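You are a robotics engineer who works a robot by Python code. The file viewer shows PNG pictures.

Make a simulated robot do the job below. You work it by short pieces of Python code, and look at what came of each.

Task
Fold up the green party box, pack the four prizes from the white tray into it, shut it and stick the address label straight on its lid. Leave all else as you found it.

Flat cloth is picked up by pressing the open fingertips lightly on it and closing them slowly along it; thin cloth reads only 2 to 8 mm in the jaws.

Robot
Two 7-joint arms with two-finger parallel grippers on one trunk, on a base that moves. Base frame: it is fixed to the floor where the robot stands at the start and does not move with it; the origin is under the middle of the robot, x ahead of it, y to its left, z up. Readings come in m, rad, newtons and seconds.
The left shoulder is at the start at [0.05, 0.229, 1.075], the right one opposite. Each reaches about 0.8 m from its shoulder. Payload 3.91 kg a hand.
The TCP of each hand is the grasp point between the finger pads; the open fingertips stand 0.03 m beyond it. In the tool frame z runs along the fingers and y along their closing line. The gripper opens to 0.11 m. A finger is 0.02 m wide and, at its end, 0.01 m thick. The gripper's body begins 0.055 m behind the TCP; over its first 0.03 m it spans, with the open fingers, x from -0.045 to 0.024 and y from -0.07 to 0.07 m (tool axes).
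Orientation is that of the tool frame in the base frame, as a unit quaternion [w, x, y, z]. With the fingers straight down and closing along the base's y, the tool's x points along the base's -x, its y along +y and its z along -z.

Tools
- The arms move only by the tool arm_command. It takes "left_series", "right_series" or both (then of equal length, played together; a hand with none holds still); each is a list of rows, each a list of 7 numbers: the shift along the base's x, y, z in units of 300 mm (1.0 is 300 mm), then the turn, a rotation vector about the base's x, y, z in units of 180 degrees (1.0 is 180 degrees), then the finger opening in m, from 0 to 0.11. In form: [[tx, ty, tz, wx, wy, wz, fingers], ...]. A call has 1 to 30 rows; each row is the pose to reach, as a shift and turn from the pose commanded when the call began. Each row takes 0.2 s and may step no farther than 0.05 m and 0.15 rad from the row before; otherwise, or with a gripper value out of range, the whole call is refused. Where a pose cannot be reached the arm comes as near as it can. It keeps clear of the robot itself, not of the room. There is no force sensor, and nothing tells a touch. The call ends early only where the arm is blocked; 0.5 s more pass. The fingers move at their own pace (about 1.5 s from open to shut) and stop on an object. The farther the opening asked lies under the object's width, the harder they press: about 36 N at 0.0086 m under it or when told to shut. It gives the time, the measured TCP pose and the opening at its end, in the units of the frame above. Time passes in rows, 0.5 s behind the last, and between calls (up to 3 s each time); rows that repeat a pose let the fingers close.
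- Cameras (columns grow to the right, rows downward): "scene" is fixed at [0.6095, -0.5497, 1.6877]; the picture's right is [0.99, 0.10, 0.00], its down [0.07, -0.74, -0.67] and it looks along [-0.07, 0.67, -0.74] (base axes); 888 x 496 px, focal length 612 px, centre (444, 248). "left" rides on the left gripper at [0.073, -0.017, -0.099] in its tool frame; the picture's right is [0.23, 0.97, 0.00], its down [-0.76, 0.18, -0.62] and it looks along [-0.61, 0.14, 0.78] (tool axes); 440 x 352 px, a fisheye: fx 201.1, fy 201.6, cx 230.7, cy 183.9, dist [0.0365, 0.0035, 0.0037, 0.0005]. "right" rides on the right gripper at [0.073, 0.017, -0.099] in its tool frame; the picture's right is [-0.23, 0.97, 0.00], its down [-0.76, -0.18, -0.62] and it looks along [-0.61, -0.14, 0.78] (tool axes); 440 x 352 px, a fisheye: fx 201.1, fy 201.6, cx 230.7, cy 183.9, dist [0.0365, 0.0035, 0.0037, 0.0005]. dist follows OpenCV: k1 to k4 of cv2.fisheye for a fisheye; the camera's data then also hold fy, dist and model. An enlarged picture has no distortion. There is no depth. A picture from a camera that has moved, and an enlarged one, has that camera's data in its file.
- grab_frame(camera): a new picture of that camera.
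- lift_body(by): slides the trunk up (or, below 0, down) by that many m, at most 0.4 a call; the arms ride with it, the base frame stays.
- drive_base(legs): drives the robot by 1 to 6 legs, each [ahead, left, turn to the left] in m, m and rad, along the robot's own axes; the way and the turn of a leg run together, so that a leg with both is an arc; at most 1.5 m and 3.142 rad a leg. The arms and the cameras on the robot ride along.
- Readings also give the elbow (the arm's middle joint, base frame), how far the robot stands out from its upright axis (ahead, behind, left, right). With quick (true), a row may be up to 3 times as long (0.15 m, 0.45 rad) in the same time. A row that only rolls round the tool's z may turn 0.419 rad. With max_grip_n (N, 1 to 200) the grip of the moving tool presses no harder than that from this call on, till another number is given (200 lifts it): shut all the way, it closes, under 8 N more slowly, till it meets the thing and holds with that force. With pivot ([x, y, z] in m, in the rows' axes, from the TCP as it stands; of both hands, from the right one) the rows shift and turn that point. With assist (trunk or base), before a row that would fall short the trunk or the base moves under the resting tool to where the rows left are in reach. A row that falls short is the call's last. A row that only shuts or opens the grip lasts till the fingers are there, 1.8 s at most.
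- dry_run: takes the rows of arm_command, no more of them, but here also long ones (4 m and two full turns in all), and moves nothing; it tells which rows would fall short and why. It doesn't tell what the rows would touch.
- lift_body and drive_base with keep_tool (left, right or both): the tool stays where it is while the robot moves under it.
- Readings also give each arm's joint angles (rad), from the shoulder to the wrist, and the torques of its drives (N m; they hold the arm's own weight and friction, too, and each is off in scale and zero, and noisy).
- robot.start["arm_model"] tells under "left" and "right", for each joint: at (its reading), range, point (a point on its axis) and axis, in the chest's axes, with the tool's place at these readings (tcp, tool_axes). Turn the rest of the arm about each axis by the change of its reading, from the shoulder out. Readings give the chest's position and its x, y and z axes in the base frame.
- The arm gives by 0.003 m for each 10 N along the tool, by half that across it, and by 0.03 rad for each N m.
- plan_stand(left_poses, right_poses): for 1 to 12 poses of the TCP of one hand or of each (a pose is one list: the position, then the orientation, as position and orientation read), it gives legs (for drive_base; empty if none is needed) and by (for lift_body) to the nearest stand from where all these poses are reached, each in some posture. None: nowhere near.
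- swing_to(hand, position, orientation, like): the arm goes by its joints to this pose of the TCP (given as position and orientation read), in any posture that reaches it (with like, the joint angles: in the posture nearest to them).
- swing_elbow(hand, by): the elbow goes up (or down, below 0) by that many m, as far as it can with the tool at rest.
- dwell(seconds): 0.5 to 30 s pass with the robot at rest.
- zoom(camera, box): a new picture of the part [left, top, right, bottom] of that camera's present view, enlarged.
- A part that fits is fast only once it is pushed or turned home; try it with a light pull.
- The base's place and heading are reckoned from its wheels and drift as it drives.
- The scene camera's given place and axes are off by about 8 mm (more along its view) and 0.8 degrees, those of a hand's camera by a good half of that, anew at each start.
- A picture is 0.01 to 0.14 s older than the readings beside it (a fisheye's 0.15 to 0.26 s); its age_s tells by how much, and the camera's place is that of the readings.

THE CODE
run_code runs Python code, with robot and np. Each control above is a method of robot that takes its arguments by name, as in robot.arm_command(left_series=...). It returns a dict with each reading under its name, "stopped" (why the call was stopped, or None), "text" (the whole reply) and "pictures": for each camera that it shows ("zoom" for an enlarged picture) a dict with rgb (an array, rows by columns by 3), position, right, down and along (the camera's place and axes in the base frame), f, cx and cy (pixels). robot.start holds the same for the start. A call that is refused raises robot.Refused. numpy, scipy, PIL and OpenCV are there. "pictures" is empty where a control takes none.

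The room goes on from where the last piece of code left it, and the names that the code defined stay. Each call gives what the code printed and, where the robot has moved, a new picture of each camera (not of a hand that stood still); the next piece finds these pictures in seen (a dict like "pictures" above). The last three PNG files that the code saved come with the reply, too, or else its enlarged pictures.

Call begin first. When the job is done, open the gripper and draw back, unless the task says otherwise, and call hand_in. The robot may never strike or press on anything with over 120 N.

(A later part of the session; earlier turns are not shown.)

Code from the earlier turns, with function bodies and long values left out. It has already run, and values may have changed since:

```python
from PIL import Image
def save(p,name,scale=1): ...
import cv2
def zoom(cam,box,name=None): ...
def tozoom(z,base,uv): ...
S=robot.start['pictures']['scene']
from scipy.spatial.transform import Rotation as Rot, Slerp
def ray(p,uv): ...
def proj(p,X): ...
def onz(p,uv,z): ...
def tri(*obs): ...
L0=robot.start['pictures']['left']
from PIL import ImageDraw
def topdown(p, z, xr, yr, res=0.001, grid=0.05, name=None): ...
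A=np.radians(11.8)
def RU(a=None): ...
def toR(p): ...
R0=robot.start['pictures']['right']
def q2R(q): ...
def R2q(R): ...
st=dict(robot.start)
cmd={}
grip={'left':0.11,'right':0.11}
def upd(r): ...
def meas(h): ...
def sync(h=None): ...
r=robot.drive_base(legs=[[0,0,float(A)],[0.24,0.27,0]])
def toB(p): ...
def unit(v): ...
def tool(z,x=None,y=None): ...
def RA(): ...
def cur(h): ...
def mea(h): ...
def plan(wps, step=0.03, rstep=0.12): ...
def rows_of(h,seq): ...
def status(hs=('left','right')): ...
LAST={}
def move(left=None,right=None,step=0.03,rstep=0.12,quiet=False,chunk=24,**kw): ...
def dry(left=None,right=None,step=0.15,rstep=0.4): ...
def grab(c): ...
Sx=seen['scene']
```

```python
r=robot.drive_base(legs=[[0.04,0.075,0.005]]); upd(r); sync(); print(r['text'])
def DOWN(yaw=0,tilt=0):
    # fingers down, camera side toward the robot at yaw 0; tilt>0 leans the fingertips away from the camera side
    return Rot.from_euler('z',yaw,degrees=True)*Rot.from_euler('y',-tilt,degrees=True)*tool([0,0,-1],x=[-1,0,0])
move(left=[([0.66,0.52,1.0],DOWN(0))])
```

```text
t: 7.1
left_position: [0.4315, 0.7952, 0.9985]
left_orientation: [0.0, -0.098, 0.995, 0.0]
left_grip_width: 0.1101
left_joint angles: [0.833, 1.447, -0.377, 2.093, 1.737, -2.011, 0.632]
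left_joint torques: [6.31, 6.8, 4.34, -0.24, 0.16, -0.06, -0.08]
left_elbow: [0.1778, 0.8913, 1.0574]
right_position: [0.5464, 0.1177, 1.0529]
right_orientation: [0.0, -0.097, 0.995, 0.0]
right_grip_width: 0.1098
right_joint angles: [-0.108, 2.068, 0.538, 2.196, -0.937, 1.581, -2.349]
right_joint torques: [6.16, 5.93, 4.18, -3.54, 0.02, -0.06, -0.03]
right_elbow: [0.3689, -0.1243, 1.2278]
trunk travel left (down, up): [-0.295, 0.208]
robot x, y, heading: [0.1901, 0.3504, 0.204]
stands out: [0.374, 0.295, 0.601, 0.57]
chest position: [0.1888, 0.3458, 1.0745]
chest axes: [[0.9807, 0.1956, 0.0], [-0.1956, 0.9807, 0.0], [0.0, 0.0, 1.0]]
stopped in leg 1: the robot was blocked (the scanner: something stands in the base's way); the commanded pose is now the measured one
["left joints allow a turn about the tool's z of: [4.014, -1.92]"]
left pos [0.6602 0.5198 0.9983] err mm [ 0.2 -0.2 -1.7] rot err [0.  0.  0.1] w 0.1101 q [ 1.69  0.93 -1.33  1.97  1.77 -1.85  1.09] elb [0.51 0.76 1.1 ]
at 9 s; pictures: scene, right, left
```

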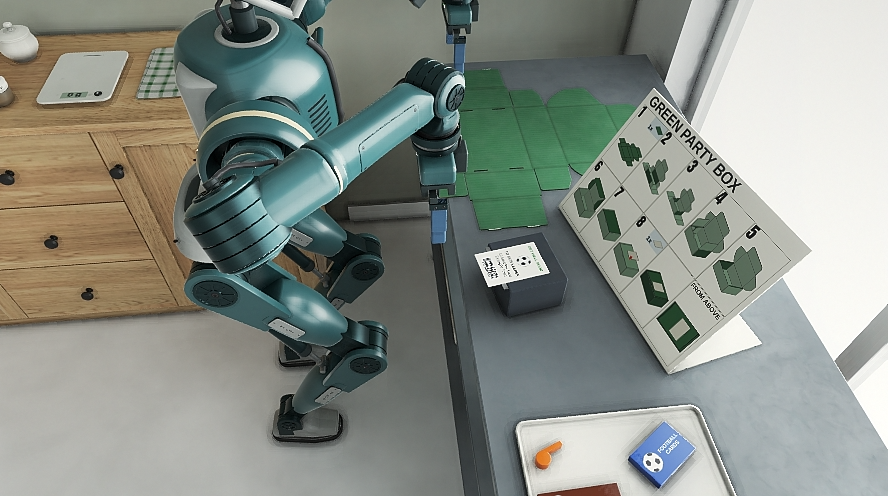

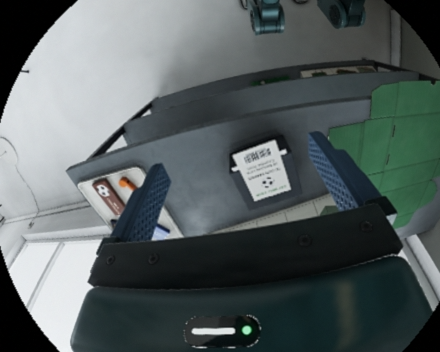

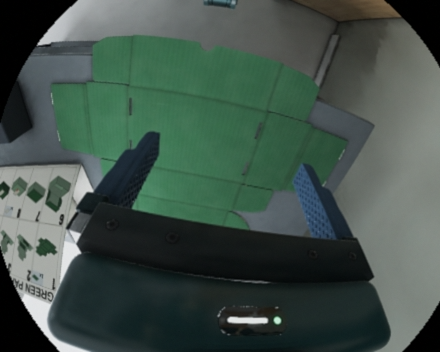

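```python
import pickle
CAMFIX={'left':(np.zeros(3),np.zeros(3)),'right':(np.zeros(3),np.zeros(3)),'scene':(np.zeros(3),np.zeros(3))}
def fix(p,cam,cf=None):
    # camera data in the room frame with mount corrections (in camera axes)
    dt,dr=(cf or CAMFIX)[cam]
    M=np.stack([p['right'],p['down'],p['along']],1); U,_,Vt=np.linalg.svd(M); M=U@Vt
    o=np.array(p['position'])+M@dt; M=M@Rot.from_rotvec(dr).as_matrix()
    M=RU().T@M; q=dict(p); q.update(position=toR(o),right=M[:,0],down=M[:,1],along=M[:,2],raw=p,cam=cam); return q
def G(cam): return fix(grab(cam),cam)
def Z(cam,box): return fix(zoom(cam,[float(b) for b in box]),cam)
def Zat(cam,P,rad,base=None):
    b=base or G(cam); uv=proj(b,P); d=np.linalg.norm(np.array(P)-b['position']); h=b['f']*rad/d
    Hh,Ww=b['rgb'].shape[:2]; hw=h*(888/496 if cam=='scene' else 1)
    box=[max(0,uv[0]-hw),max(0,uv[1]-h),min(Ww,uv[0]+hw),min(Hh,uv[1]+h)]
    return Z(cam,box)
# approximate slot centres in room frame
sl=[toR([0.615,0.729,0.803]),toR([0.536,0.713,0.803]),toR([0.664,0.508,0.803]),toR([0.585,0.492,0.803])]
print(np.array(sl))
views=[]
def collect(cam):
    b=G(cam); zs=[]
    for P in [(sl[0]+sl[1])/2,(sl[2]+sl[3])/2]:
        try: zs.append(Zat(cam,P,0.09,b))
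        except Exception as e: print(e)
    views.append((cam,b,zs))
for p,R in [([0.66,0.50,0.97],DOWN(0,-10)),([0.70,0.52,0.97],DOWN(-50,-15)),([0.72,0.50,0.97],DOWN(-100,-10)),([0.70,0.44,0.97],DOWN(45,-15))]:
    move(left=[(p,R,0.0)]); robot.dwell(seconds=0.5); collect('left')
def sheet(ims,name,cols=4,scale=1):
    ims=[Image.fromarray(i['rgb'].astype(np.uint8)) if isinstance(i,dict) else i for i in ims]
    w=max(i.width for i in ims);h=max(i.height for i in ims); cols=min(cols,len(ims))
    O=Image.new('RGB',(w*cols,h*((len(ims)+cols-1)//cols)))
    for k,i in enumerate(ims): O.paste(i,((k%cols)*w,(k//cols)*h))
    if scale!=1: O=O.resize((int(O.width*scale),int(O.height*scale)),Image.LANCZOS)
    O.save(name)
sheet([z for v in views for z in v[2]],'a.png')
```

```text
[[0.7511 0.5878 0.803 ]
 [0.6705 0.5883 0.803 ]
 [0.7539 0.3615 0.803 ]
 [0.6732 0.362  0.803 ]]
["left joints allow a turn about the tool's z of: [4.014, -1.92]"]
left pos [0.6595 0.5007 0.9721] err mm [-0.5  0.7  2.1] rot err [-0.1  0.2  0.2] w 0.0134 q [ 1.67  0.84 -1.44  1.87  1.85 -1.84  1.08] elb [0.53 0.75 1.1 ]
["left joints allow a turn about the tool's z of: [3.142, -2.967]"]
left pos [0.699  0.5188 0.9706] err mm [-1.  -1.2  0.6] rot err [ 0.3  0.2 -0.1] w 0.0 q [ 1.9   0.72 -1.76  1.69  1.84 -1.83  0.09] elb [0.54 0.71 1.15]
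["left joints allow a turn about the tool's z of: [2.269, -3.665]"]
left pos [0.7198 0.498  0.9696] err mm [-0.2 -2.  -0.4] rot err [ 0.2  0.2 -0.1] w 0.0 q [ 1.86  0.71 -1.69  1.75  1.69 -1.74 -0.71] elb [0.55 0.71 1.14]
["left joints allow a turn about the tool's z of: [4.887, -1.571]"]
left pos [0.7004 0.4399 0.9703] err mm [ 0.4 -0.1  0.3] rot err [ 0.2 -0.   0.4] w 0.0 q [ 1.95  0.68 -1.83  1.67  2.11 -1.48  1.73] elb [0.55 0.71 1.16]
at 21 s; pictures: scene, left, a.png
```

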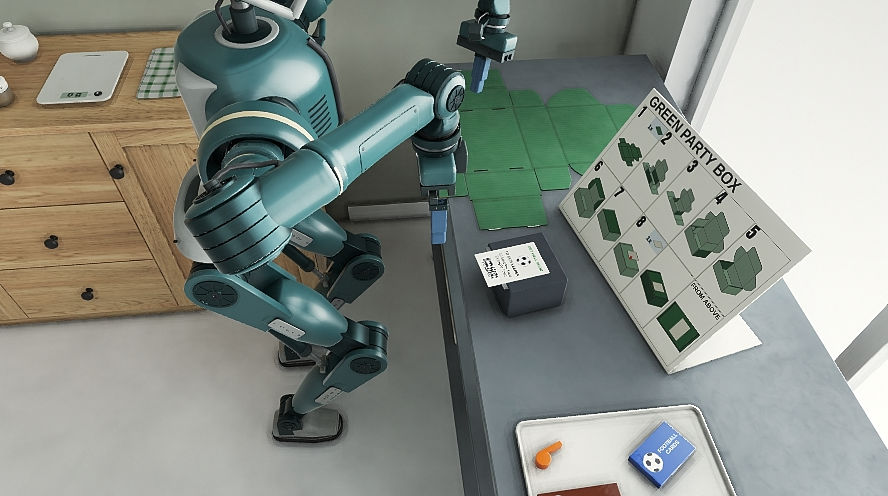

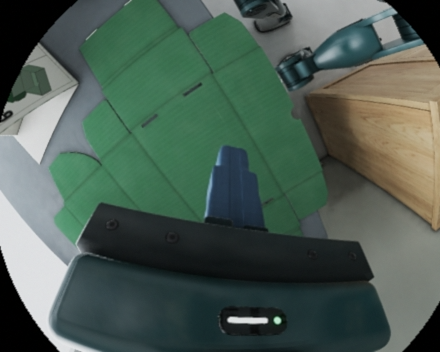

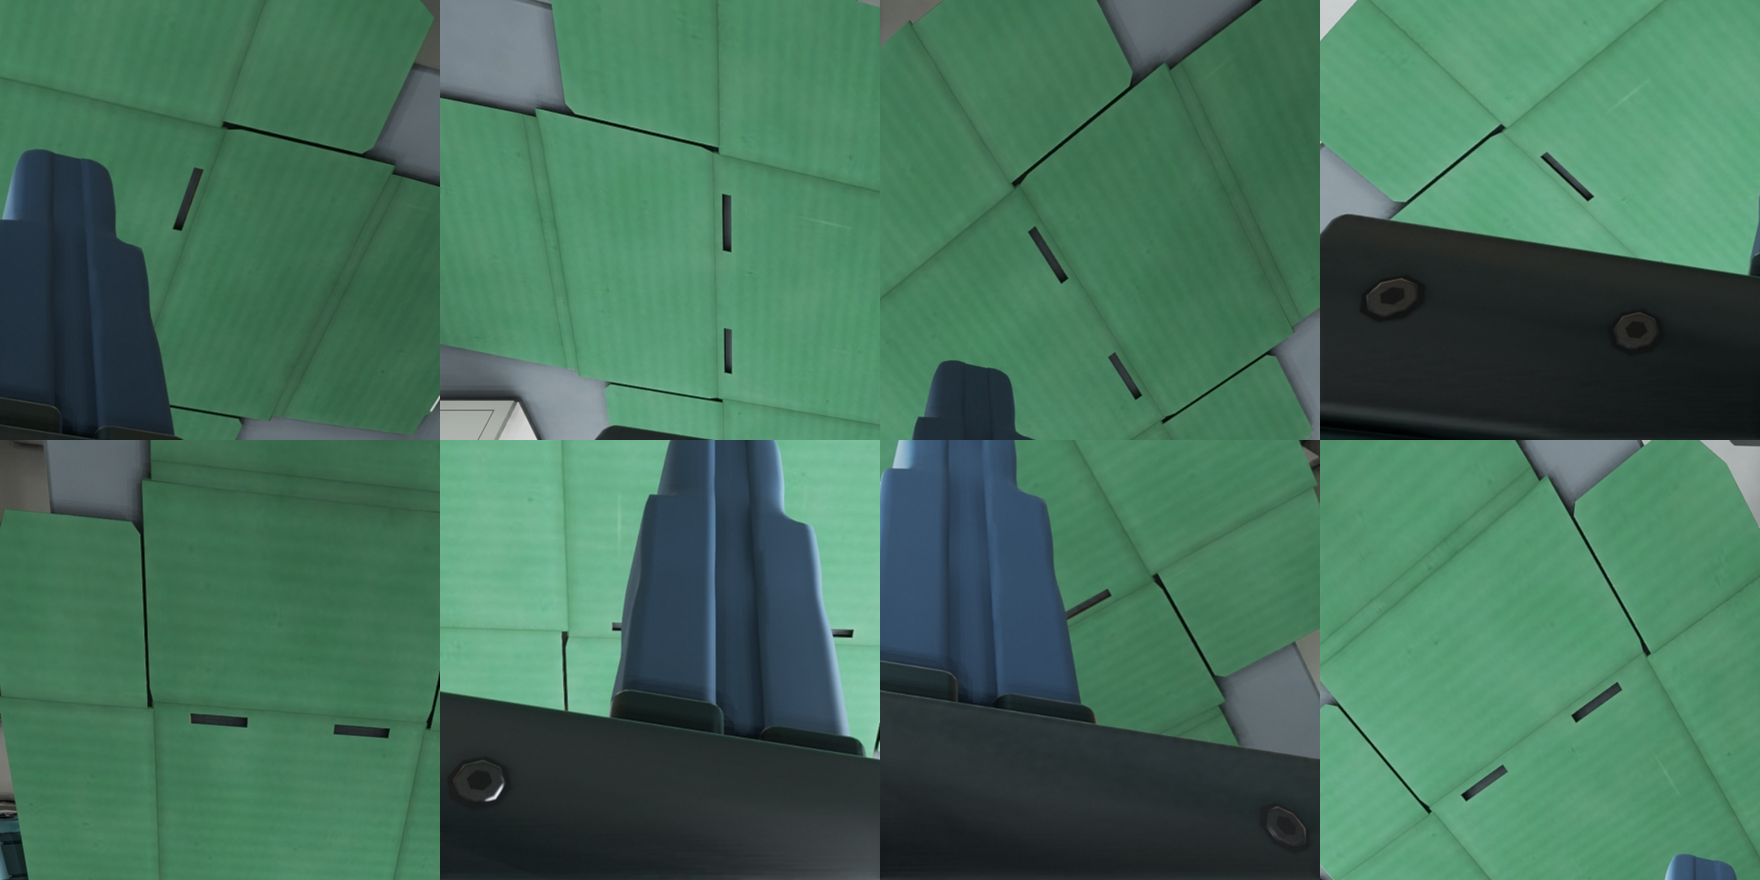

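```python
import io,contextlib
def move(left=None,right=None,step=0.03,rstep=0.12,quiet=False,chunk=24,**kw):
    wps={h:w for h,w in (('left',left),('right',right)) if w}
    seq=plan(wps,step,rstep); n=len(next(iter(seq.values())))
    for i in range(0,n,chunk):
        args={h+'_series':rows_of(h,s[i:i+chunk]) for h,s in seq.items()}
        r=robot.arm_command(**args,**kw); upd(r); LAST['r']=r
        for h,s in seq.items():
            p,R,g=s[i:i+chunk][-1]; cmd[h]=(toB(p),RA()*R); grip[h]=g
        extra=[l for l in r['text'].split('\n') if not any(l.startswith(x) for x in ('t:','left_','right_','trunk travel','robot x','stands out','chest','left joints allow','right joints allow'))]
        if extra: print(extra)
        if r['stopped']:
            print('STOPPED',r['stopped']); status(list(wps))
            for h in wps: sync(h)
            raise RuntimeError('stopped')
    if not quiet: status(list(wps))
    return r
for p,R in [([0.68,0.48,1.08],DOWN(0,-20),),([0.70,0.56,0.90],DOWN(-20,0))]:
    move(left=[(p,R,0.11)]); robot.dwell(seconds=0.5); collect('left')
move(left=[([0.56,0.72,1.0],DOWN(0))])
for p,R in [([0.66,0.42,1.0],DOWN(0,-10)),([0.70,0.44,0.97],DOWN(50,-15)),([0.70,0.46,0.97],DOWN(100,-10)),([0.70,0.44,0.96],DOWN(-40,-15)),([0.66,0.40,0.90],DOWN(20,0))]:
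    move(right=[(p,R,0.11)]); robot.dwell(seconds=0.5); collect('right')
sheet([z for v in views[4:] for z in v[2]],'a.png',scale=0.8)
```

```text
left pos [0.6799 0.4797 1.0783] err mm [-0.1 -0.3 -1.7] rot err [ 0.3 -0.2 -0.2] w 0.11 q [ 2.09  0.62 -1.74  1.48  2.26 -1.96  0.94] elb [0.54 0.69 1.2 ]
left pos [0.7013 0.5573 0.8988] err mm [ 1.3 -2.7 -1.2] rot err [ 0.2 -0.1 -0.1] w 0.11 q [ 1.87  0.97 -1.91  1.87  1.7  -1.44  0.52] elb [0.49 0.77 1.13]
left pos [0.56   0.72   0.9978] err mm [-0.   0.  -2.2] rot err [-0.  -0.1 -0.2] w 0.11 q [ 2.13  1.65 -1.7   2.11  1.76 -1.96  0.51] elb [0.31 0.84 1.07]
['right hand out of reach, approached as far as the arm can: row 8 (row 8: joint 1, 2 at its end (1 is at the shoulder); short by 0.021 m and 0.017 rad)']
right pos [0.6068 0.2052 1.0295] err mm [ -53.2 -214.8   29.5] rot err [-0.1 -4.8 -0.9] w 0.1098 q [-1.15  2.56  1.58  1.95 -1.07  1.68 -1.74] elb [ 0.55 -0.08  1.18]
['right hand out of reach, approached as far as the arm can: row 1 (row 1: joint 2 at its end (1 is at the shoulder); short by 0.005 m and 0.087 rad)']
right pos [0.6075 0.2047 1.0275] err mm [ -92.5 -235.3   57.5] rot err [  4.3  -9.3 -49.7] w 0.1098 q [-1.1   2.56  1.52  1.95 -1.05  1.63 -1.78] elb [ 0.54 -0.08  1.2 ]
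['right hand out of reach, approached as far as the arm can: row 2 (row 2: joint 1, 2 at its end (1 is at the shoulder); short by 0.004 m and 0.105 rad)']
right pos [0.6061 0.2048 1.0272] err mm [ -93.9 -255.2   57.2] rot err [  5.6  -2.6 -92.8] w 0.1098 q [-1.16  2.56  1.58  1.96 -1.08  1.66 -1.87] elb [ 0.55 -0.09  1.18]
right pos [0.6069 0.1875 1.0189] err mm [ -93.1 -252.5   58.9] rot err [-12.1   3.7 -92.4] w 0.1098 q [-0.74  2.5   1.1   2.07 -0.92  1.27  0.37] elb [ 0.48 -0.1   1.26]
-14.86855757579557 is not a number from 0 to 352
right pos [0.5665 0.1465 0.9561] err mm [ -93.5 -253.5   56.1] rot err [ 13.6  -0.2 -92.2] w 0.1098 q [-0.83  2.23  1.09  2.44 -1.32  1.16 -0.47] elb [ 0.46 -0.16  1.21]
-97.77933314132096 is not a number from 0 to 352
at 41 s; pictures: scene, right, left, a.png
```

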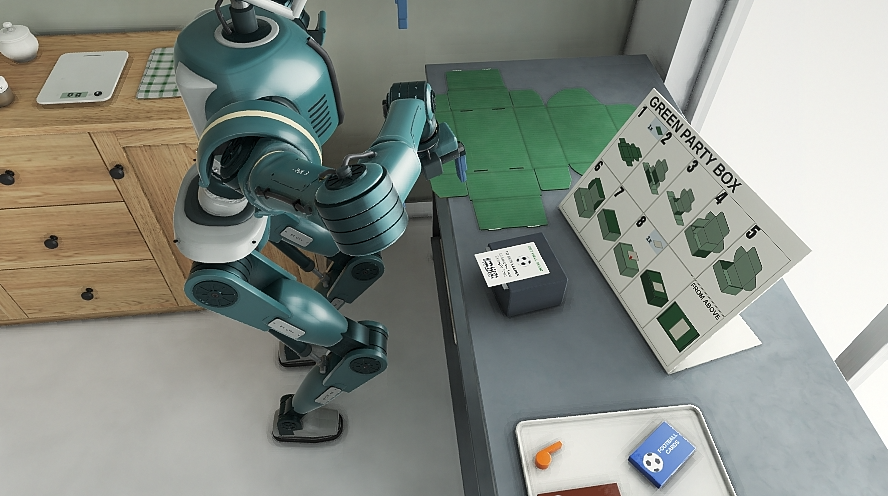

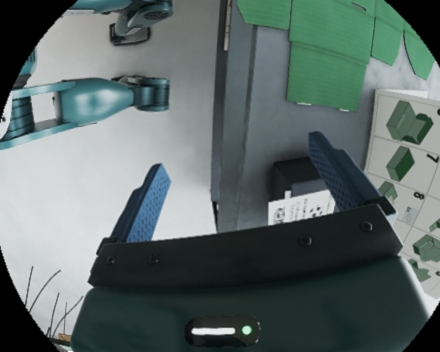

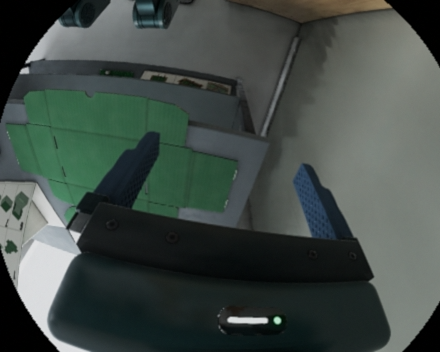

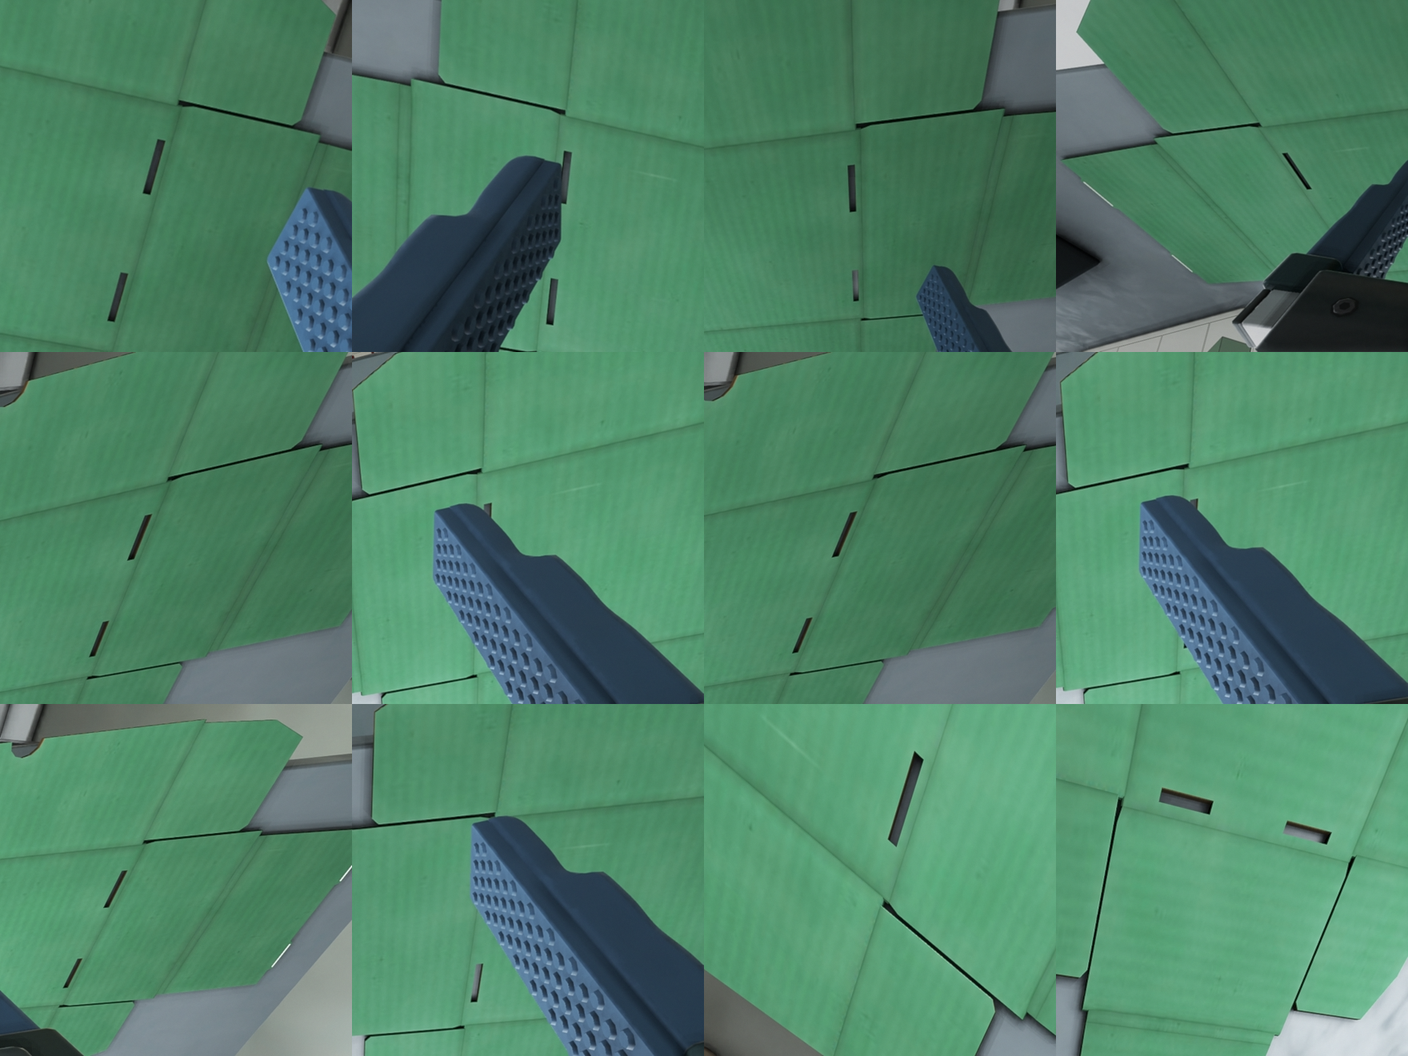

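```python
sync()
def move(left=None,right=None,step=0.03,rstep=0.12,quiet=False,chunk=24,**kw):
    wps={h:w for h,w in (('left',left),('right',right)) if w}
    for h in wps:
        assert np.linalg.norm(mea(h)[0]-cur(h)[0])<0.02 and (mea(h)[1]*cur(h)[1].inv()).magnitude()<0.12, 'stale commanded pose'
    seq=plan(wps,step,rstep); n=len(next(iter(seq.values())))
    for i in range(0,n,chunk):
        args={h+'_series':rows_of(h,s[i:i+chunk]) for h,s in seq.items()}
        r=robot.arm_command(**args,**kw); upd(r); LAST['r']=r
        for h,s in seq.items():
            p,R,g=s[i:i+chunk][-1]; cmd[h]=(toB(p),RA()*R); grip[h]=g
        extra=[l for l in r['text'].split('\n') if not any(l.startswith(x) for x in ('t:','left_','right_','trunk travel','robot x','stands out','chest','left joints allow','right joints allow'))]
        if extra: print(extra)
        bad=any(np.linalg.norm(mea(h)[0]-cur(h)[0])>0.015 for h in wps)
        if r['stopped'] or bad or any(('reach' in l or 'short' in l or 'commanded pose' in l) for l in extra):
            print('STOPPED',r['stopped']); status(list(wps))
            for h in wps: sync(h)
            raise RuntimeError('stopped')
    if not quiet: status(list(wps))
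    return r
AM=robot.start['arm_model']
def chest():
    M=np.array(st['chest axes']).T; U,_,Vt=np.linalg.svd(M); return toR(st['chest position']),RU().T@(U@Vt)
def rodr(a,t):
    K=np.array([[0,-a[2],a[1]],[a[2],0,-a[0]],[-a[1],a[0],0]]); return np.eye(3)+np.sin(t)*K+(1-np.cos(t))*K@K
AMn={h:dict(at=np.array(AM[h]['at']),pt=np.array(AM[h]['point']),ax=np.array([unit(a) for a in AM[h]['axis']]),tcp=np.array(AM[h]['tcp']),T=Rot.from_matrix(np.array(AM[h]['tool_axes']).T).as_matrix(),rng=np.array(AM[h]['range'])) for h in AM}
def fk(h,q,ch=None):
    m=AMn[h]; t,R=ch or chest(); R=R.copy(); t=t.copy(); P=[];Ax=[]
    for i in range(7):
        P.append(R@m['pt'][i]+t); Ax.append(R@m['ax'][i])
        Ri=rodr(m['ax'][i],q[i]-m['at'][i]); t=t+R@(m['pt'][i]-Ri@m['pt'][i]); R=R@Ri
    return R@m['tcp']+t,R@m['T'],np.array(P),np.array(Ax)
def jac(h,q,ch=None):
    p,R,P,Ax=fk(h,q,ch); return p,R,np.vstack([np.cross(Ax,p-P).T,Ax.T]),P
def ik(h,p,R,q0,ch=None,it=80,center=0.0):
    ch=ch or chest(); q=np.array(q0,float); rg=AMn[h]['rng']; Rm=R.as_matrix(); mid=rg.mean(1); half=(rg[:,1]-rg[:,0])/2
    for k in range(it):
        pp,RR,J,P=jac(h,q,ch); e=np.r_[np.asarray(p)-pp,0.3*Rot.from_matrix(Rm@RR.T).as_rotvec()]; J=J*np.array([1,1,1,.3,.3,.3])[:,None]
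        if np.linalg.norm(e)<1e-4 and (center==0 or k>it*0.5): break
        Ji=J.T@np.linalg.inv(J@J.T+2e-4*np.eye(6)); dq=Ji@e
        if center and k<it*0.5: dq+=(np.eye(7)-Ji@J)@(-center*((q-mid)/half)**5)
        dq*=min(1,0.3/max(1e-9,np.abs(dq).max())); q=np.clip(q+dq,rg[:,0],rg[:,1])
    return q,float(np.linalg.norm(e)),P
NOM={'left':np.array([1.8,0.8,-1.6,1.7,1.7,-1.7,0.8]),'right':np.array([1.8,0.8,1.6,1.7,-1.7,-1.7,-0.8])}
for h in ('left','right'):
    p,R,P,Ax=fk(h,st[h+'_joint angles']); print(h,p,mea(h)[0],(Rot.from_matrix(R)*mea(h)[1].inv()).magnitude())
print(chest())
for q0 in [NOM['right'],[1.8,0.8,1.6,1.7,1.4,1.7,2.3],[1.8,0.8,1.6,1.7,-1.7,1.7,-2.3],[1.8,0.8,-1.6,1.7,-1.7,1.7,-2.3]]:
    q,e,P=ik('right',[0.58,0.15,1.0],DOWN(0),q0,center=0.3); print(q,e,P[3])
```

```text
left [0.5587 0.7196 0.9978] [0.5598 0.7203 0.9971] 0.0031806488395867407
right [0.5662 0.1464 0.9568] [0.5665 0.1465 0.9561] 0.0019096013553917435
(array([0.2549, 0.2997, 1.0752]), array([[ 1.    ,  0.0091, -0.    ],
       [-0.0091,  1.    , -0.0001],
       [ 0.    ,  0.0001,  1.    ]]))
[ 1.0389 -0.4014  0.0647  2.114  -2.2506 -2.0071 -1.4636] 0.36761456026795575 [0.5604 0.1879 0.9474]
[ 1.0387 -0.4014  0.0647  2.1138  0.892   2.0071  1.679 ] 0.3676587277207349 [0.5603 0.1879 0.9473]
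[ 2.9671 -0.4014  2.5656  2.3628  0.6342  0.9627 -3.002 ] 0.3666264362175769 [0.3705 0.1808 1.3575]
[ 2.0506  0.8039 -1.6657  2.2073 -1.1546  1.5791 -1.7613] 1.93483820877659e-07 [ 0.5052 -0.141   1.1794]
at 41 s; pictures: none, as the robot has not moved
```

```python
NOM['right']=NOM['left'].copy()
move(right=[([0.54,0.02,1.03],DOWN(-60))])
q,e,P=ik('right',[0.56,0.0,1.03],DOWN(0),NOM['right'],center=0.3); print(q,e,P[3])
def swing(h,p,R,like):
    r=robot.swing_to(hand=h,position=[float(x) for x in toB(p)],orientation=R2q(RA()*R),like=[float(x) for x in like]); upd(r); sync(h); status([h])
    print([l for l in r['text'].split('\n') if not any(l.startswith(x) for x in ('t:','left_','right_','trunk travel','robot x','stands out','chest'))]); return r
swing('right',[0.56,0.0,1.03],DOWN(0),q)
```

```text
right pos [0.5397 0.0232 1.0336] err mm [-0.3  3.2  3.6] rot err [ 0.1 -0.2 -0.2] w 0.1098 q [-0.64  1.87  1.15  2.32 -1.05  1.74 -1.06] elb [ 0.37 -0.22  1.16]
[ 2.0728  1.3161 -1.5675  2.2356  1.9847 -1.8692  0.974 ] 6.199739261675511e-07 [ 0.3852 -0.2249  1.1242]
right pos [0.56   0.0007 1.0317] err mm [0. 0. 0.] rot err [0. 0. 0.] w 0.1098 q [ 1.89  1.32 -1.39  2.25  1.96 -1.89  0.99] elb [ 0.39 -0.23  1.12]
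[]
at 48 s; pictures: scene, right
```

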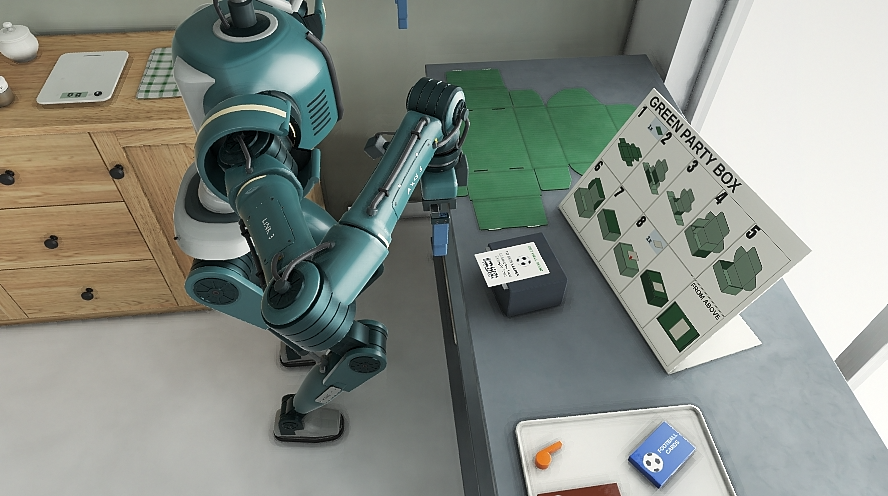

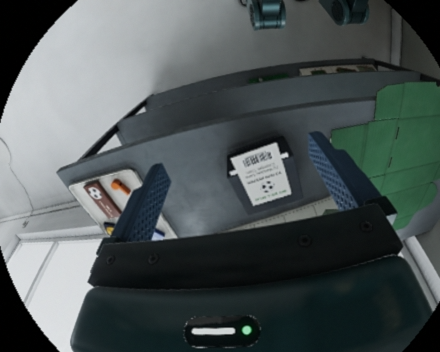

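```python
nv=len(views)
for p,R in [([0.66,0.42,0.99],DOWN(0,-10)),([0.70,0.44,0.97],DOWN(50,-15)),([0.70,0.46,0.97],DOWN(100,-10)),([0.68,0.44,0.96],DOWN(-40,-10)),([0.66,0.40,0.90],DOWN(20,0))]:
    move(right=[(p,R,0.11)]); robot.dwell(seconds=0.5); collect('right')
sheet([z for v in views[nv:] for z in v[2]],'a.png',scale=0.8)
```

```text
right pos [0.6613 0.419  0.9892] err mm [ 1.3 -1.  -0.8] rot err [-0.  -0.1 -0. ] w 0.1098 q [ 1.77 -0.15 -1.53  1.17  1.92 -1.7   1.34] elb [0.6  0.13 1.15]
['right hand out of reach, approached as far as the arm can: row 8 (row 8: joint 2 at its end (1 is at the shoulder); short by 0.006 m and 0.105 rad)']
STOPPED None
right pos [0.6946 0.4367 0.9709] err mm [-5.4 -3.3  0.9] rot err [ 0.7 -0.8 -5.8] w 0.1098 q [ 1.74 -0.41 -1.57  0.71  1.8  -1.87  0.35] elb [0.58 0.21 1.13]
Traceback (most recent call last):
  File "code15", line 3, in <module>
    move(right=[(p,R,0.11)]); robot.dwell(seconds=0.5); collect('right')
    ~~~~^^^^^^^^^^^^^^^^^^^^
  File "code13", line 18, in move
    raise RuntimeError('stopped')
RuntimeError: stopped
at 54 s; pictures: scene, right, 089_zoom.png, 090_zoom.png
```

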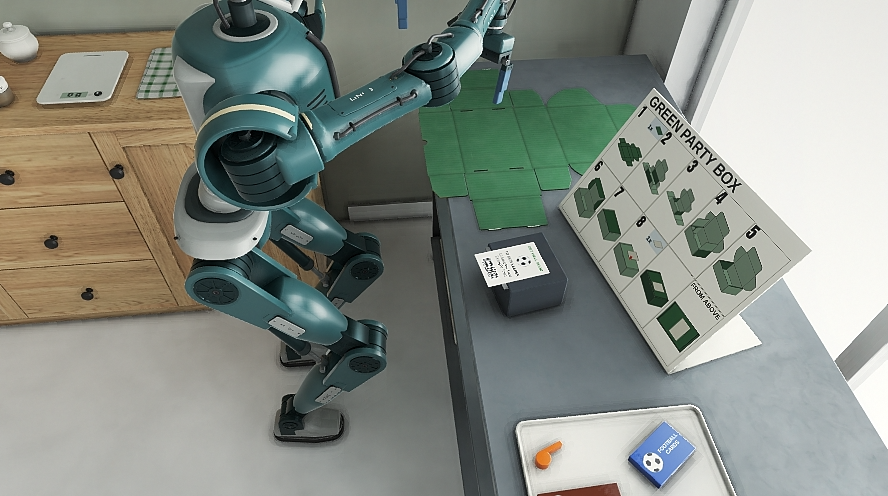

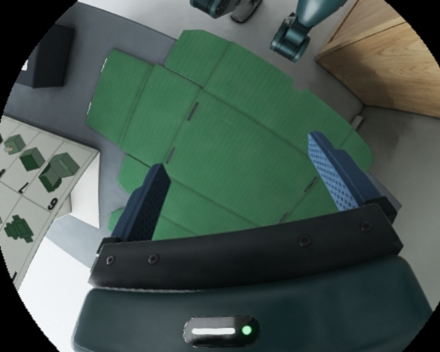

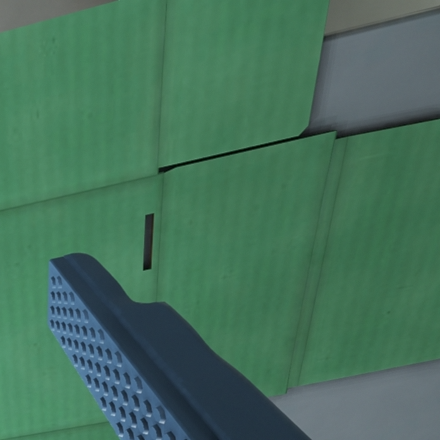

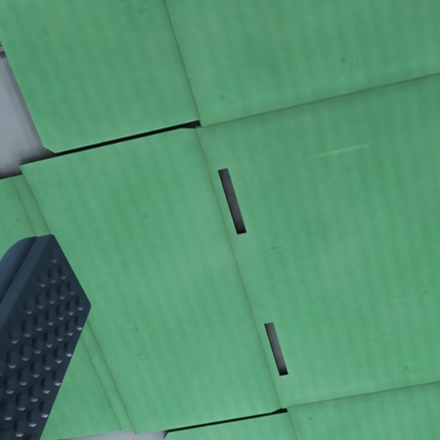

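```python
collect('right')
for p,R in [([0.70,0.40,0.97],DOWN(100,0)),([0.66,0.38,0.96],DOWN(-40,-10)),([0.66,0.38,0.90],DOWN(20,0))]:
    move(right=[(p,R,0.11)]); robot.dwell(seconds=0.5); collect('right')
move(right=[([0.56,0.05,1.0],DOWN(0))])
collect('scene')
def find_slot(z,P,du=0.016,dv=0.0025):
    # rectify round P, find dark blob; return pixel of centre
    res=0.00025; us=np.arange(-0.03,0.03,res); vs=np.arange(-0.02,0.02,res)
    U,V=np.meshgrid(us,vs,indexing='ij'); X=np.stack([U+P[0],V+P[1],0*U+P[2]],-1)
    uv=proj(z,X).astype(np.float32); im=cv2.remap(z['rgb'].astype(np.uint8),uv[...,0],uv[...,1],cv2.INTER_LINEAR,borderValue=(0,255,0)).astype(float)
    g=(im[...,1]-0.5*(im[...,0]+im[...,2])); m=(g<0.5*np.median(g)).astype(np.uint8)
    n,lab,stt,cen=cv2.connectedComponentsWithStats(m)
    for i in range(1,n):
        w,hh=stt[i,2]*res,stt[i,3]*res
        if 0.027<hh<0.035 and 0.003<w<0.008 and stt[i,1]>0 and stt[i,1]+stt[i,3]<len(us):
            return proj(z,[P[0]+us[0]+cen[i][1]*res,P[1]+vs[0]+cen[i][0]*res,P[2]]),(hh,w,P[0]+us[0]+cen[i][1]*res,P[1]+vs[0]+cen[i][0]*res)
    return None,None
obs=[]
for k,(cam,b,zs) in enumerate(views):
    for z in zs:
        for j,P in enumerate(sl):
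            uv,info=find_slot(z,P)
            if uv is not None: obs.append((cam,z,j,uv)); print(k,cam,j,np.round(info,4))
```

```text
right pos [0.6998 0.3996 0.9693] err mm [-0.2 -0.4 -0.7] rot err [-0.3 -0.3 -0.2] w 0.1098 q [ 1.71 -0.09 -1.5   1.24  1.68 -1.67 -0.42] elb [0.61 0.12 1.13]
right pos [0.6589 0.3803 0.9583] err mm [-1.1  0.3 -1.7] rot err [ 0.3  0.5 -0.4] w 0.1098 q [ 1.73  0.07 -1.57  1.46  1.88 -1.51  2.08] elb [0.61 0.07 1.14]
right pos [0.6588 0.3793 0.8986] err mm [-1.2 -0.7 -1.4] rot err [-0.   0.5 -0.1] w 0.1098 q [ 1.67  0.02 -1.66  1.51  1.68 -1.49  1.13] elb [0.61 0.09 1.11]
right pos [0.5573 0.0509 0.9984] err mm [-2.7  0.9 -1.6] rot err [ 0.   0.1 -0.3] w 0.1098 q [ 1.92  1.2  -1.51  2.33  1.93 -1.76  1.17] elb [ 0.43 -0.21  1.13]
15 right 2 [0.0288 0.0042 0.7685 0.363 ]
16 scene 0 [0.0315 0.0048 0.7507 0.5837]
16 scene 2 [0.0312 0.005  0.753  0.3576]
16 scene 3 [0.0315 0.005  0.6731 0.3578]
at 67 s; pictures: scene, right, 110_zoom.png, 113_zoom.png, 114_zoom.png
```

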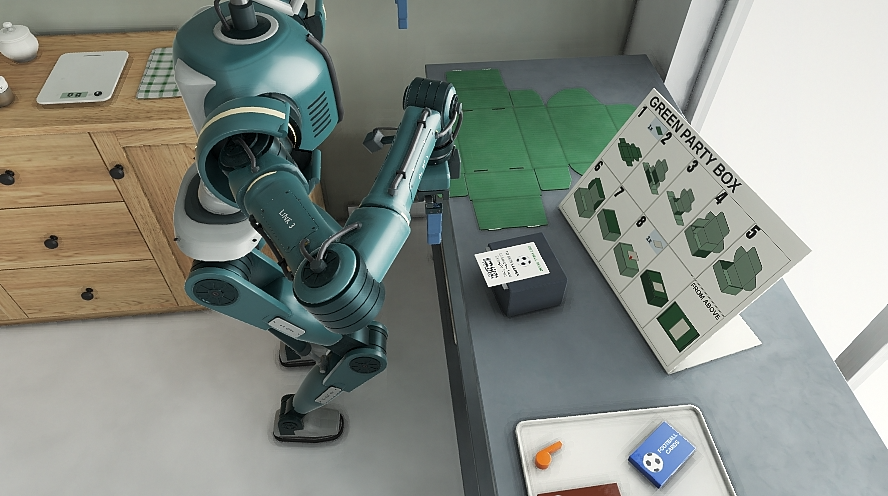

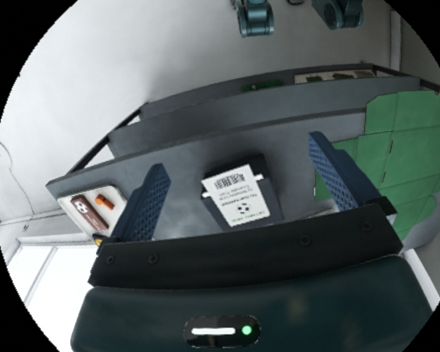

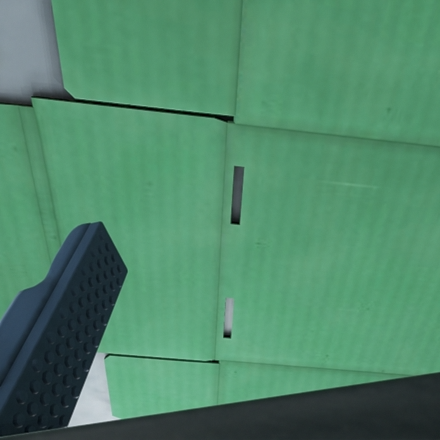

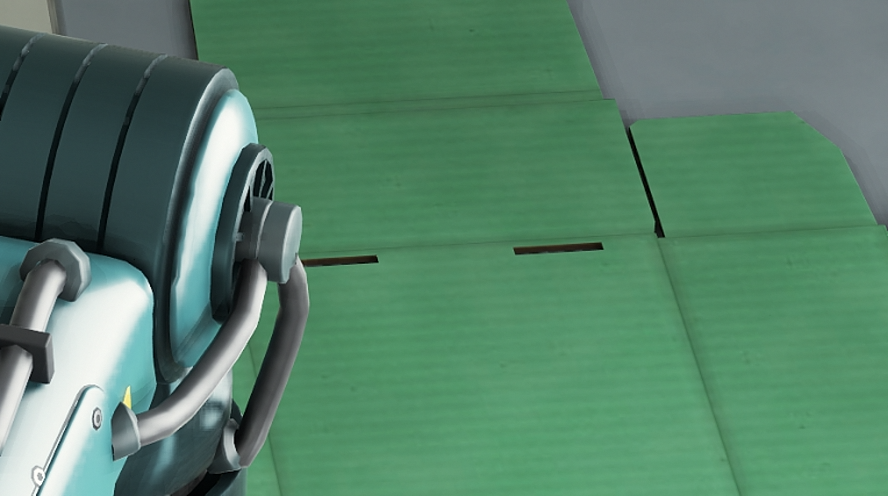

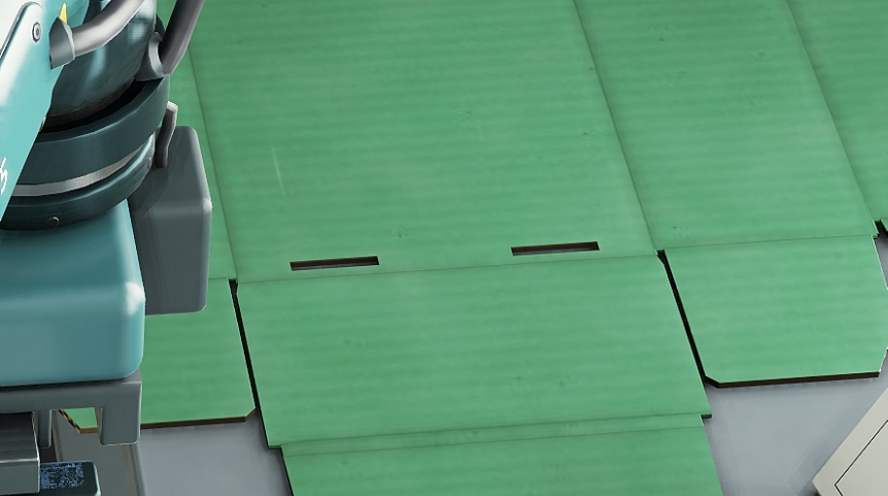

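```python
obs=[]
for k,(cam,b,zs) in enumerate(views):
    for z in zs:
        for j,P in enumerate(sl):
            uv,info=find_slot(z,P+(np.array([0.02,0,0]) if cam!='scene' else 0))
            if uv is not None: obs.append((cam,z,j,uv)); print(k,cam,j,np.round(info,4))
```

```text
0 left 1 [0.0292 0.0045 0.6989 0.5777]
0 left 2 [0.0288 0.0042 0.772  0.3711]
0 left 3 [0.029  0.0042 0.6976 0.3715]
1 left 0 [0.0288 0.0042 0.7762 0.5785]
1 left 1 [0.029  0.0042 0.7018 0.5788]
1 left 3 [0.0292 0.004  0.701  0.3726]
2 left 0 [0.0292 0.0042 0.7813 0.5796]
3 left 2 [0.029  0.0042 0.7764 0.3641]
3 left 3 [0.0292 0.0042 0.7018 0.3647]
4 left 0 [0.0298 0.0042 0.7796 0.5788]
4 left 1 [0.0298 0.0042 0.7034 0.5793]
4 left 2 [0.0295 0.0042 0.7787 0.3684]
5 left 0 [0.0282 0.0045 0.7711 0.5824]
5 left 1 [0.0282 0.0042 0.6988 0.583 ]
8 right 2 [0.0302 0.0042 0.7771 0.354 ]
9 right 3 [0.0298 0.0045 0.7012 0.3465]
10 right 2 [0.0295 0.0045 0.7716 0.3463]
10 right 3 [0.0295 0.0045 0.6961 0.3463]
11 right 1 [0.0298 0.0042 0.7012 0.5761]
11 right 2 [0.0298 0.0042 0.7772 0.3662]
11 right 3 [0.0298 0.0045 0.701  0.3663]
12 right 1 [0.0292 0.0042 0.7012 0.5758]
12 right 2 [0.0295 0.0042 0.7783 0.3679]
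12 right 3 [0.0292 0.0045 0.7027 0.3673]
13 right 0 [0.0295 0.0042 0.7769 0.5709]
13 right 1 [0.0298 0.0042 0.701  0.5709]
13 right 2 [0.0295 0.0042 0.7768 0.361 ]
13 right 3 [0.0295 0.0045 0.701  0.361 ]
14 right 0 [0.029  0.0042 0.7781 0.5729]
14 right 1 [0.029  0.0042 0.7029 0.5725]
14 right 2 [0.0295 0.0042 0.7791 0.365 ]
14 right 3 [0.0295 0.0042 0.7036 0.3649]
15 right 2 [0.0288 0.0042 0.7685 0.363 ]
15 right 3 [0.0285 0.004  0.6951 0.3631]
16 scene 0 [0.0315 0.0048 0.7507 0.5837]
16 scene 2 [0.0312 0.005  0.753  0.3576]
16 scene 3 [0.0315 0.005  0.6731 0.3578]
at 67 s; pictures: none, as the robot has not moved
```

```python
from scipy.optimize import least_squares
ho=[o for o in obs if o[0]!='scene']
def slots(x):
    u,v,z,yaw,a,b=x; c,s=np.cos(yaw),np.sin(yaw)
    return [np.array([u+c*i*a-s*j*b,v+s*i*a+c*j*b,z]) for i,j in ((1,1),(-1,1),(1,-1),(-1,-1))]
def resid(x,pr=True):
    cf={'left':(x[6:9],x[9:12]),'right':(x[12:15],x[15:18])}; Ps=slots(x[:6]); r=[]
    for cam,z,j,uv in ho:
        o,d=ray(fix(z['raw'],cam,cf),uv); e=Ps[j]-o; r+=list((e-d*(e@d))/0.0005)
    if pr: r+=list(x[6:9]/0.004)+list(x[9:12]/0.008)+list(x[12:15]/0.004)+list(x[15:18]/0.008)
    return np.array(r)
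x0=np.r_[0.738,0.47,0.80,0,0.039,0.11,np.zeros(12)]
sol=least_squares(resid,x0,loss='soft_l1'); x=sol.x
print(x[:6],'\n',x[6:12],'\n',x[12:]); print(np.round(np.linalg.norm(resid(x,False).reshape(-1,3),axis=1)*0.5,1))
print(np.sqrt(np.diag(np.linalg.inv(sol.jac.T@sol.jac))))
```

```text
[0.7444 0.4724 0.7829 0.0042 0.0406 0.112 ] 
 [ 0.0005  0.0008 -0.0038  0.0054 -0.0014 -0.0104] 
 [-0.002  -0.0008 -0.0006  0.007  -0.0007 -0.0042]
[0.2 0.3 0.4 2.1 1.7 1.1 0.7 0.9 0.7 0.3 0.4 1.3 0.1 1.  0.8 0.5 0.1 0.3
 0.5 0.6 0.5 1.1 1.1 1.2 0.4 0.3 0.3 0.4 0.4 0.7 1.3 1.4 1.1 0.5]
[0.0003 0.0003 0.0014 0.0018 0.0001 0.0002 0.001  0.0017 0.0015 0.0033
 0.0025 0.0027 0.0009 0.0013 0.0013 0.0026 0.0025 0.0019]
at 67 s; pictures: none, as the robot has not moved
```

```python
CAMFIX['left']=(x[6:9].copy(),x[9:12].copy()); CAMFIX['right']=(x[12:15].copy(),x[15:18].copy())
SL0=slots(x[:6]); ZB=0.783
move(left=[([0.80,0.50,1.02],DOWN(0,-12),0.11)]); robot.dwell(seconds=0.5)
def mosaic(cam,z,ur,vr,res=0.0005,n=3,grid=0.02,name=None,b=None):
    b=b or G(cam); us=np.arange(ur[1],ur[0],-res); vs=np.arange(vr[1],vr[0],-res)
    U,V=np.meshgrid(us,vs,indexing='ij'); X=np.stack([U,V,0*U+z],-1); out=np.zeros(U.shape+(3,),np.uint8)
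    Hh,Ww=b['rgb'].shape[:2]
    for iu in np.array_split(np.arange(len(us)),n):
        for iv in np.array_split(np.arange(len(vs)),n):
            Xs=X[iu[0]:iu[-1]+1,iv[0]:iv[-1]+1]; uv=proj(b,Xs[::5,::5]).reshape(-1,2)
            box=[max(0,uv[:,0].min()-3),max(0,uv[:,1].min()-3),min(Ww,uv[:,0].max()+3),min(Hh,uv[:,1].max()+3)]
            try: zz=Z(cam,box)
            except Exception as e: zz=b
            uv=proj(zz,Xs).astype(np.float32)
            out[iu[0]:iu[-1]+1,iv[0]:iv[-1]+1]=cv2.remap(zz['rgb'].astype(np.uint8),uv[...,0],uv[...,1],cv2.INTER_CUBIC)
    I=Image.fromarray(out); D=ImageDraw.Draw(I,'RGBA')
    if grid:
        for xx in np.arange(np.ceil(ur[0]/grid)*grid,ur[1],grid):
            v=(ur[1]-xx)/res; D.line([(0,v),(I.width,v)],fill=(255,255,0,50)); D.text((2,v),'%.2f'%xx,fill=(255,0,0))
        for y in np.arange(np.ceil(vr[0]/grid)*grid,vr[1],grid):
            u=(vr[1]-y)/res; D.line([(u,0),(u,I.height)],fill=(255,255,0,50)); D.text((u+2,2),'%.2f'%y,fill=(255,0,0))
    if name: I.save(name)
    return I
mosaic('left',ZB,(0.55,1.15),(0.13,0.85),name='a.png')
```

```text
left pos [0.7985 0.4993 1.0213] err mm [-1.5 -0.7  1.3] rot err [-0.   0.2 -0. ] w 0.11 q [ 2.01  0.44 -2.    1.06  2.14 -1.75  0.56] elb [0.57 0.64 1.2 ]
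at 70 s; pictures: scene, left, a.png
```

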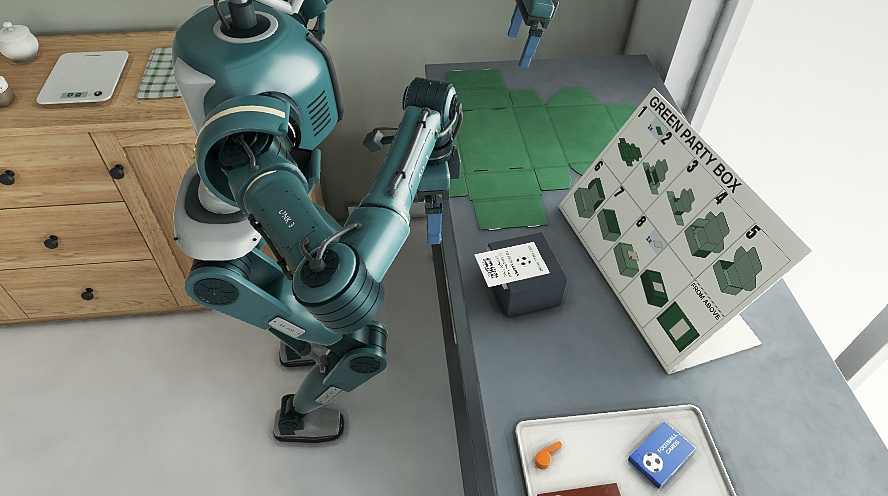

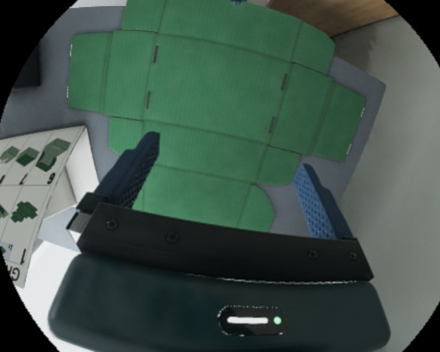

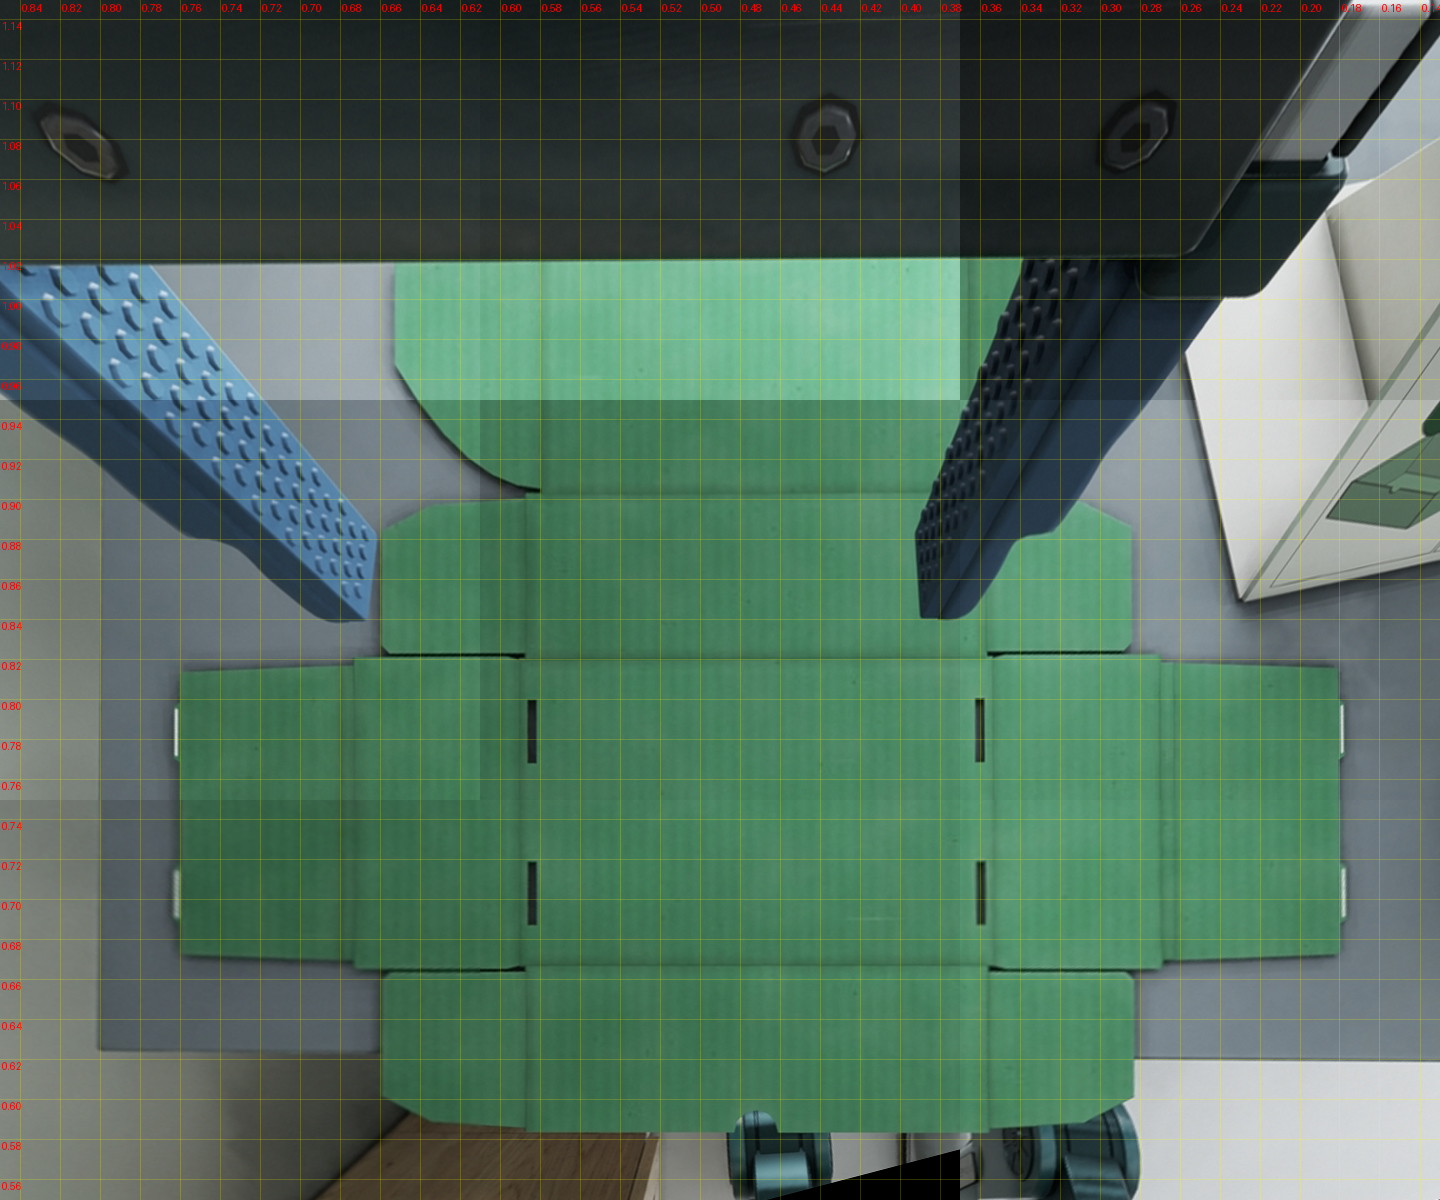

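```python
move(left=[([0.72,0.62,0.90],DOWN(0,0),0.11)],right=[([0.66,-0.10,0.95],DOWN(0,0),0.11)]); robot.dwell(seconds=0.5)
bS=G('scene')
zL=Zat('scene',mea('left')[0]+[0,0,0.08],0.16,bS); save(zL,'a.png',1.5)
zR=Zat('scene',mea('right')[0]+[0,0,0.08],0.16,bS); save(zR,'b.png',1.5)
zB=Zat('scene',[0.80,0.45,0.783],0.2,bS); save(zB,'c.png',1.5)
poseL=mea('left');poseR=mea('right')
```

```text
left pos [0.7203 0.6164 0.9021] err mm [ 0.3 -3.6  2.1] rot err [ 0.   0.2 -0.1] w 0.11 q [ 2.03  1.   -2.15  1.74  1.78 -1.35  0.65] elb [0.48 0.78 1.15]
right pos [ 0.662  -0.0996  0.9493] err mm [ 2.   0.4 -0.7] rot err [ 0.1  0.2 -0.2] w 0.1098 q [ 1.72  1.33 -1.57  1.84  1.65 -1.7   0.51] elb [ 0.4  -0.23  1.1 ]
at 72 s; pictures: scene, right, left, a.png, b.png, c.png
```

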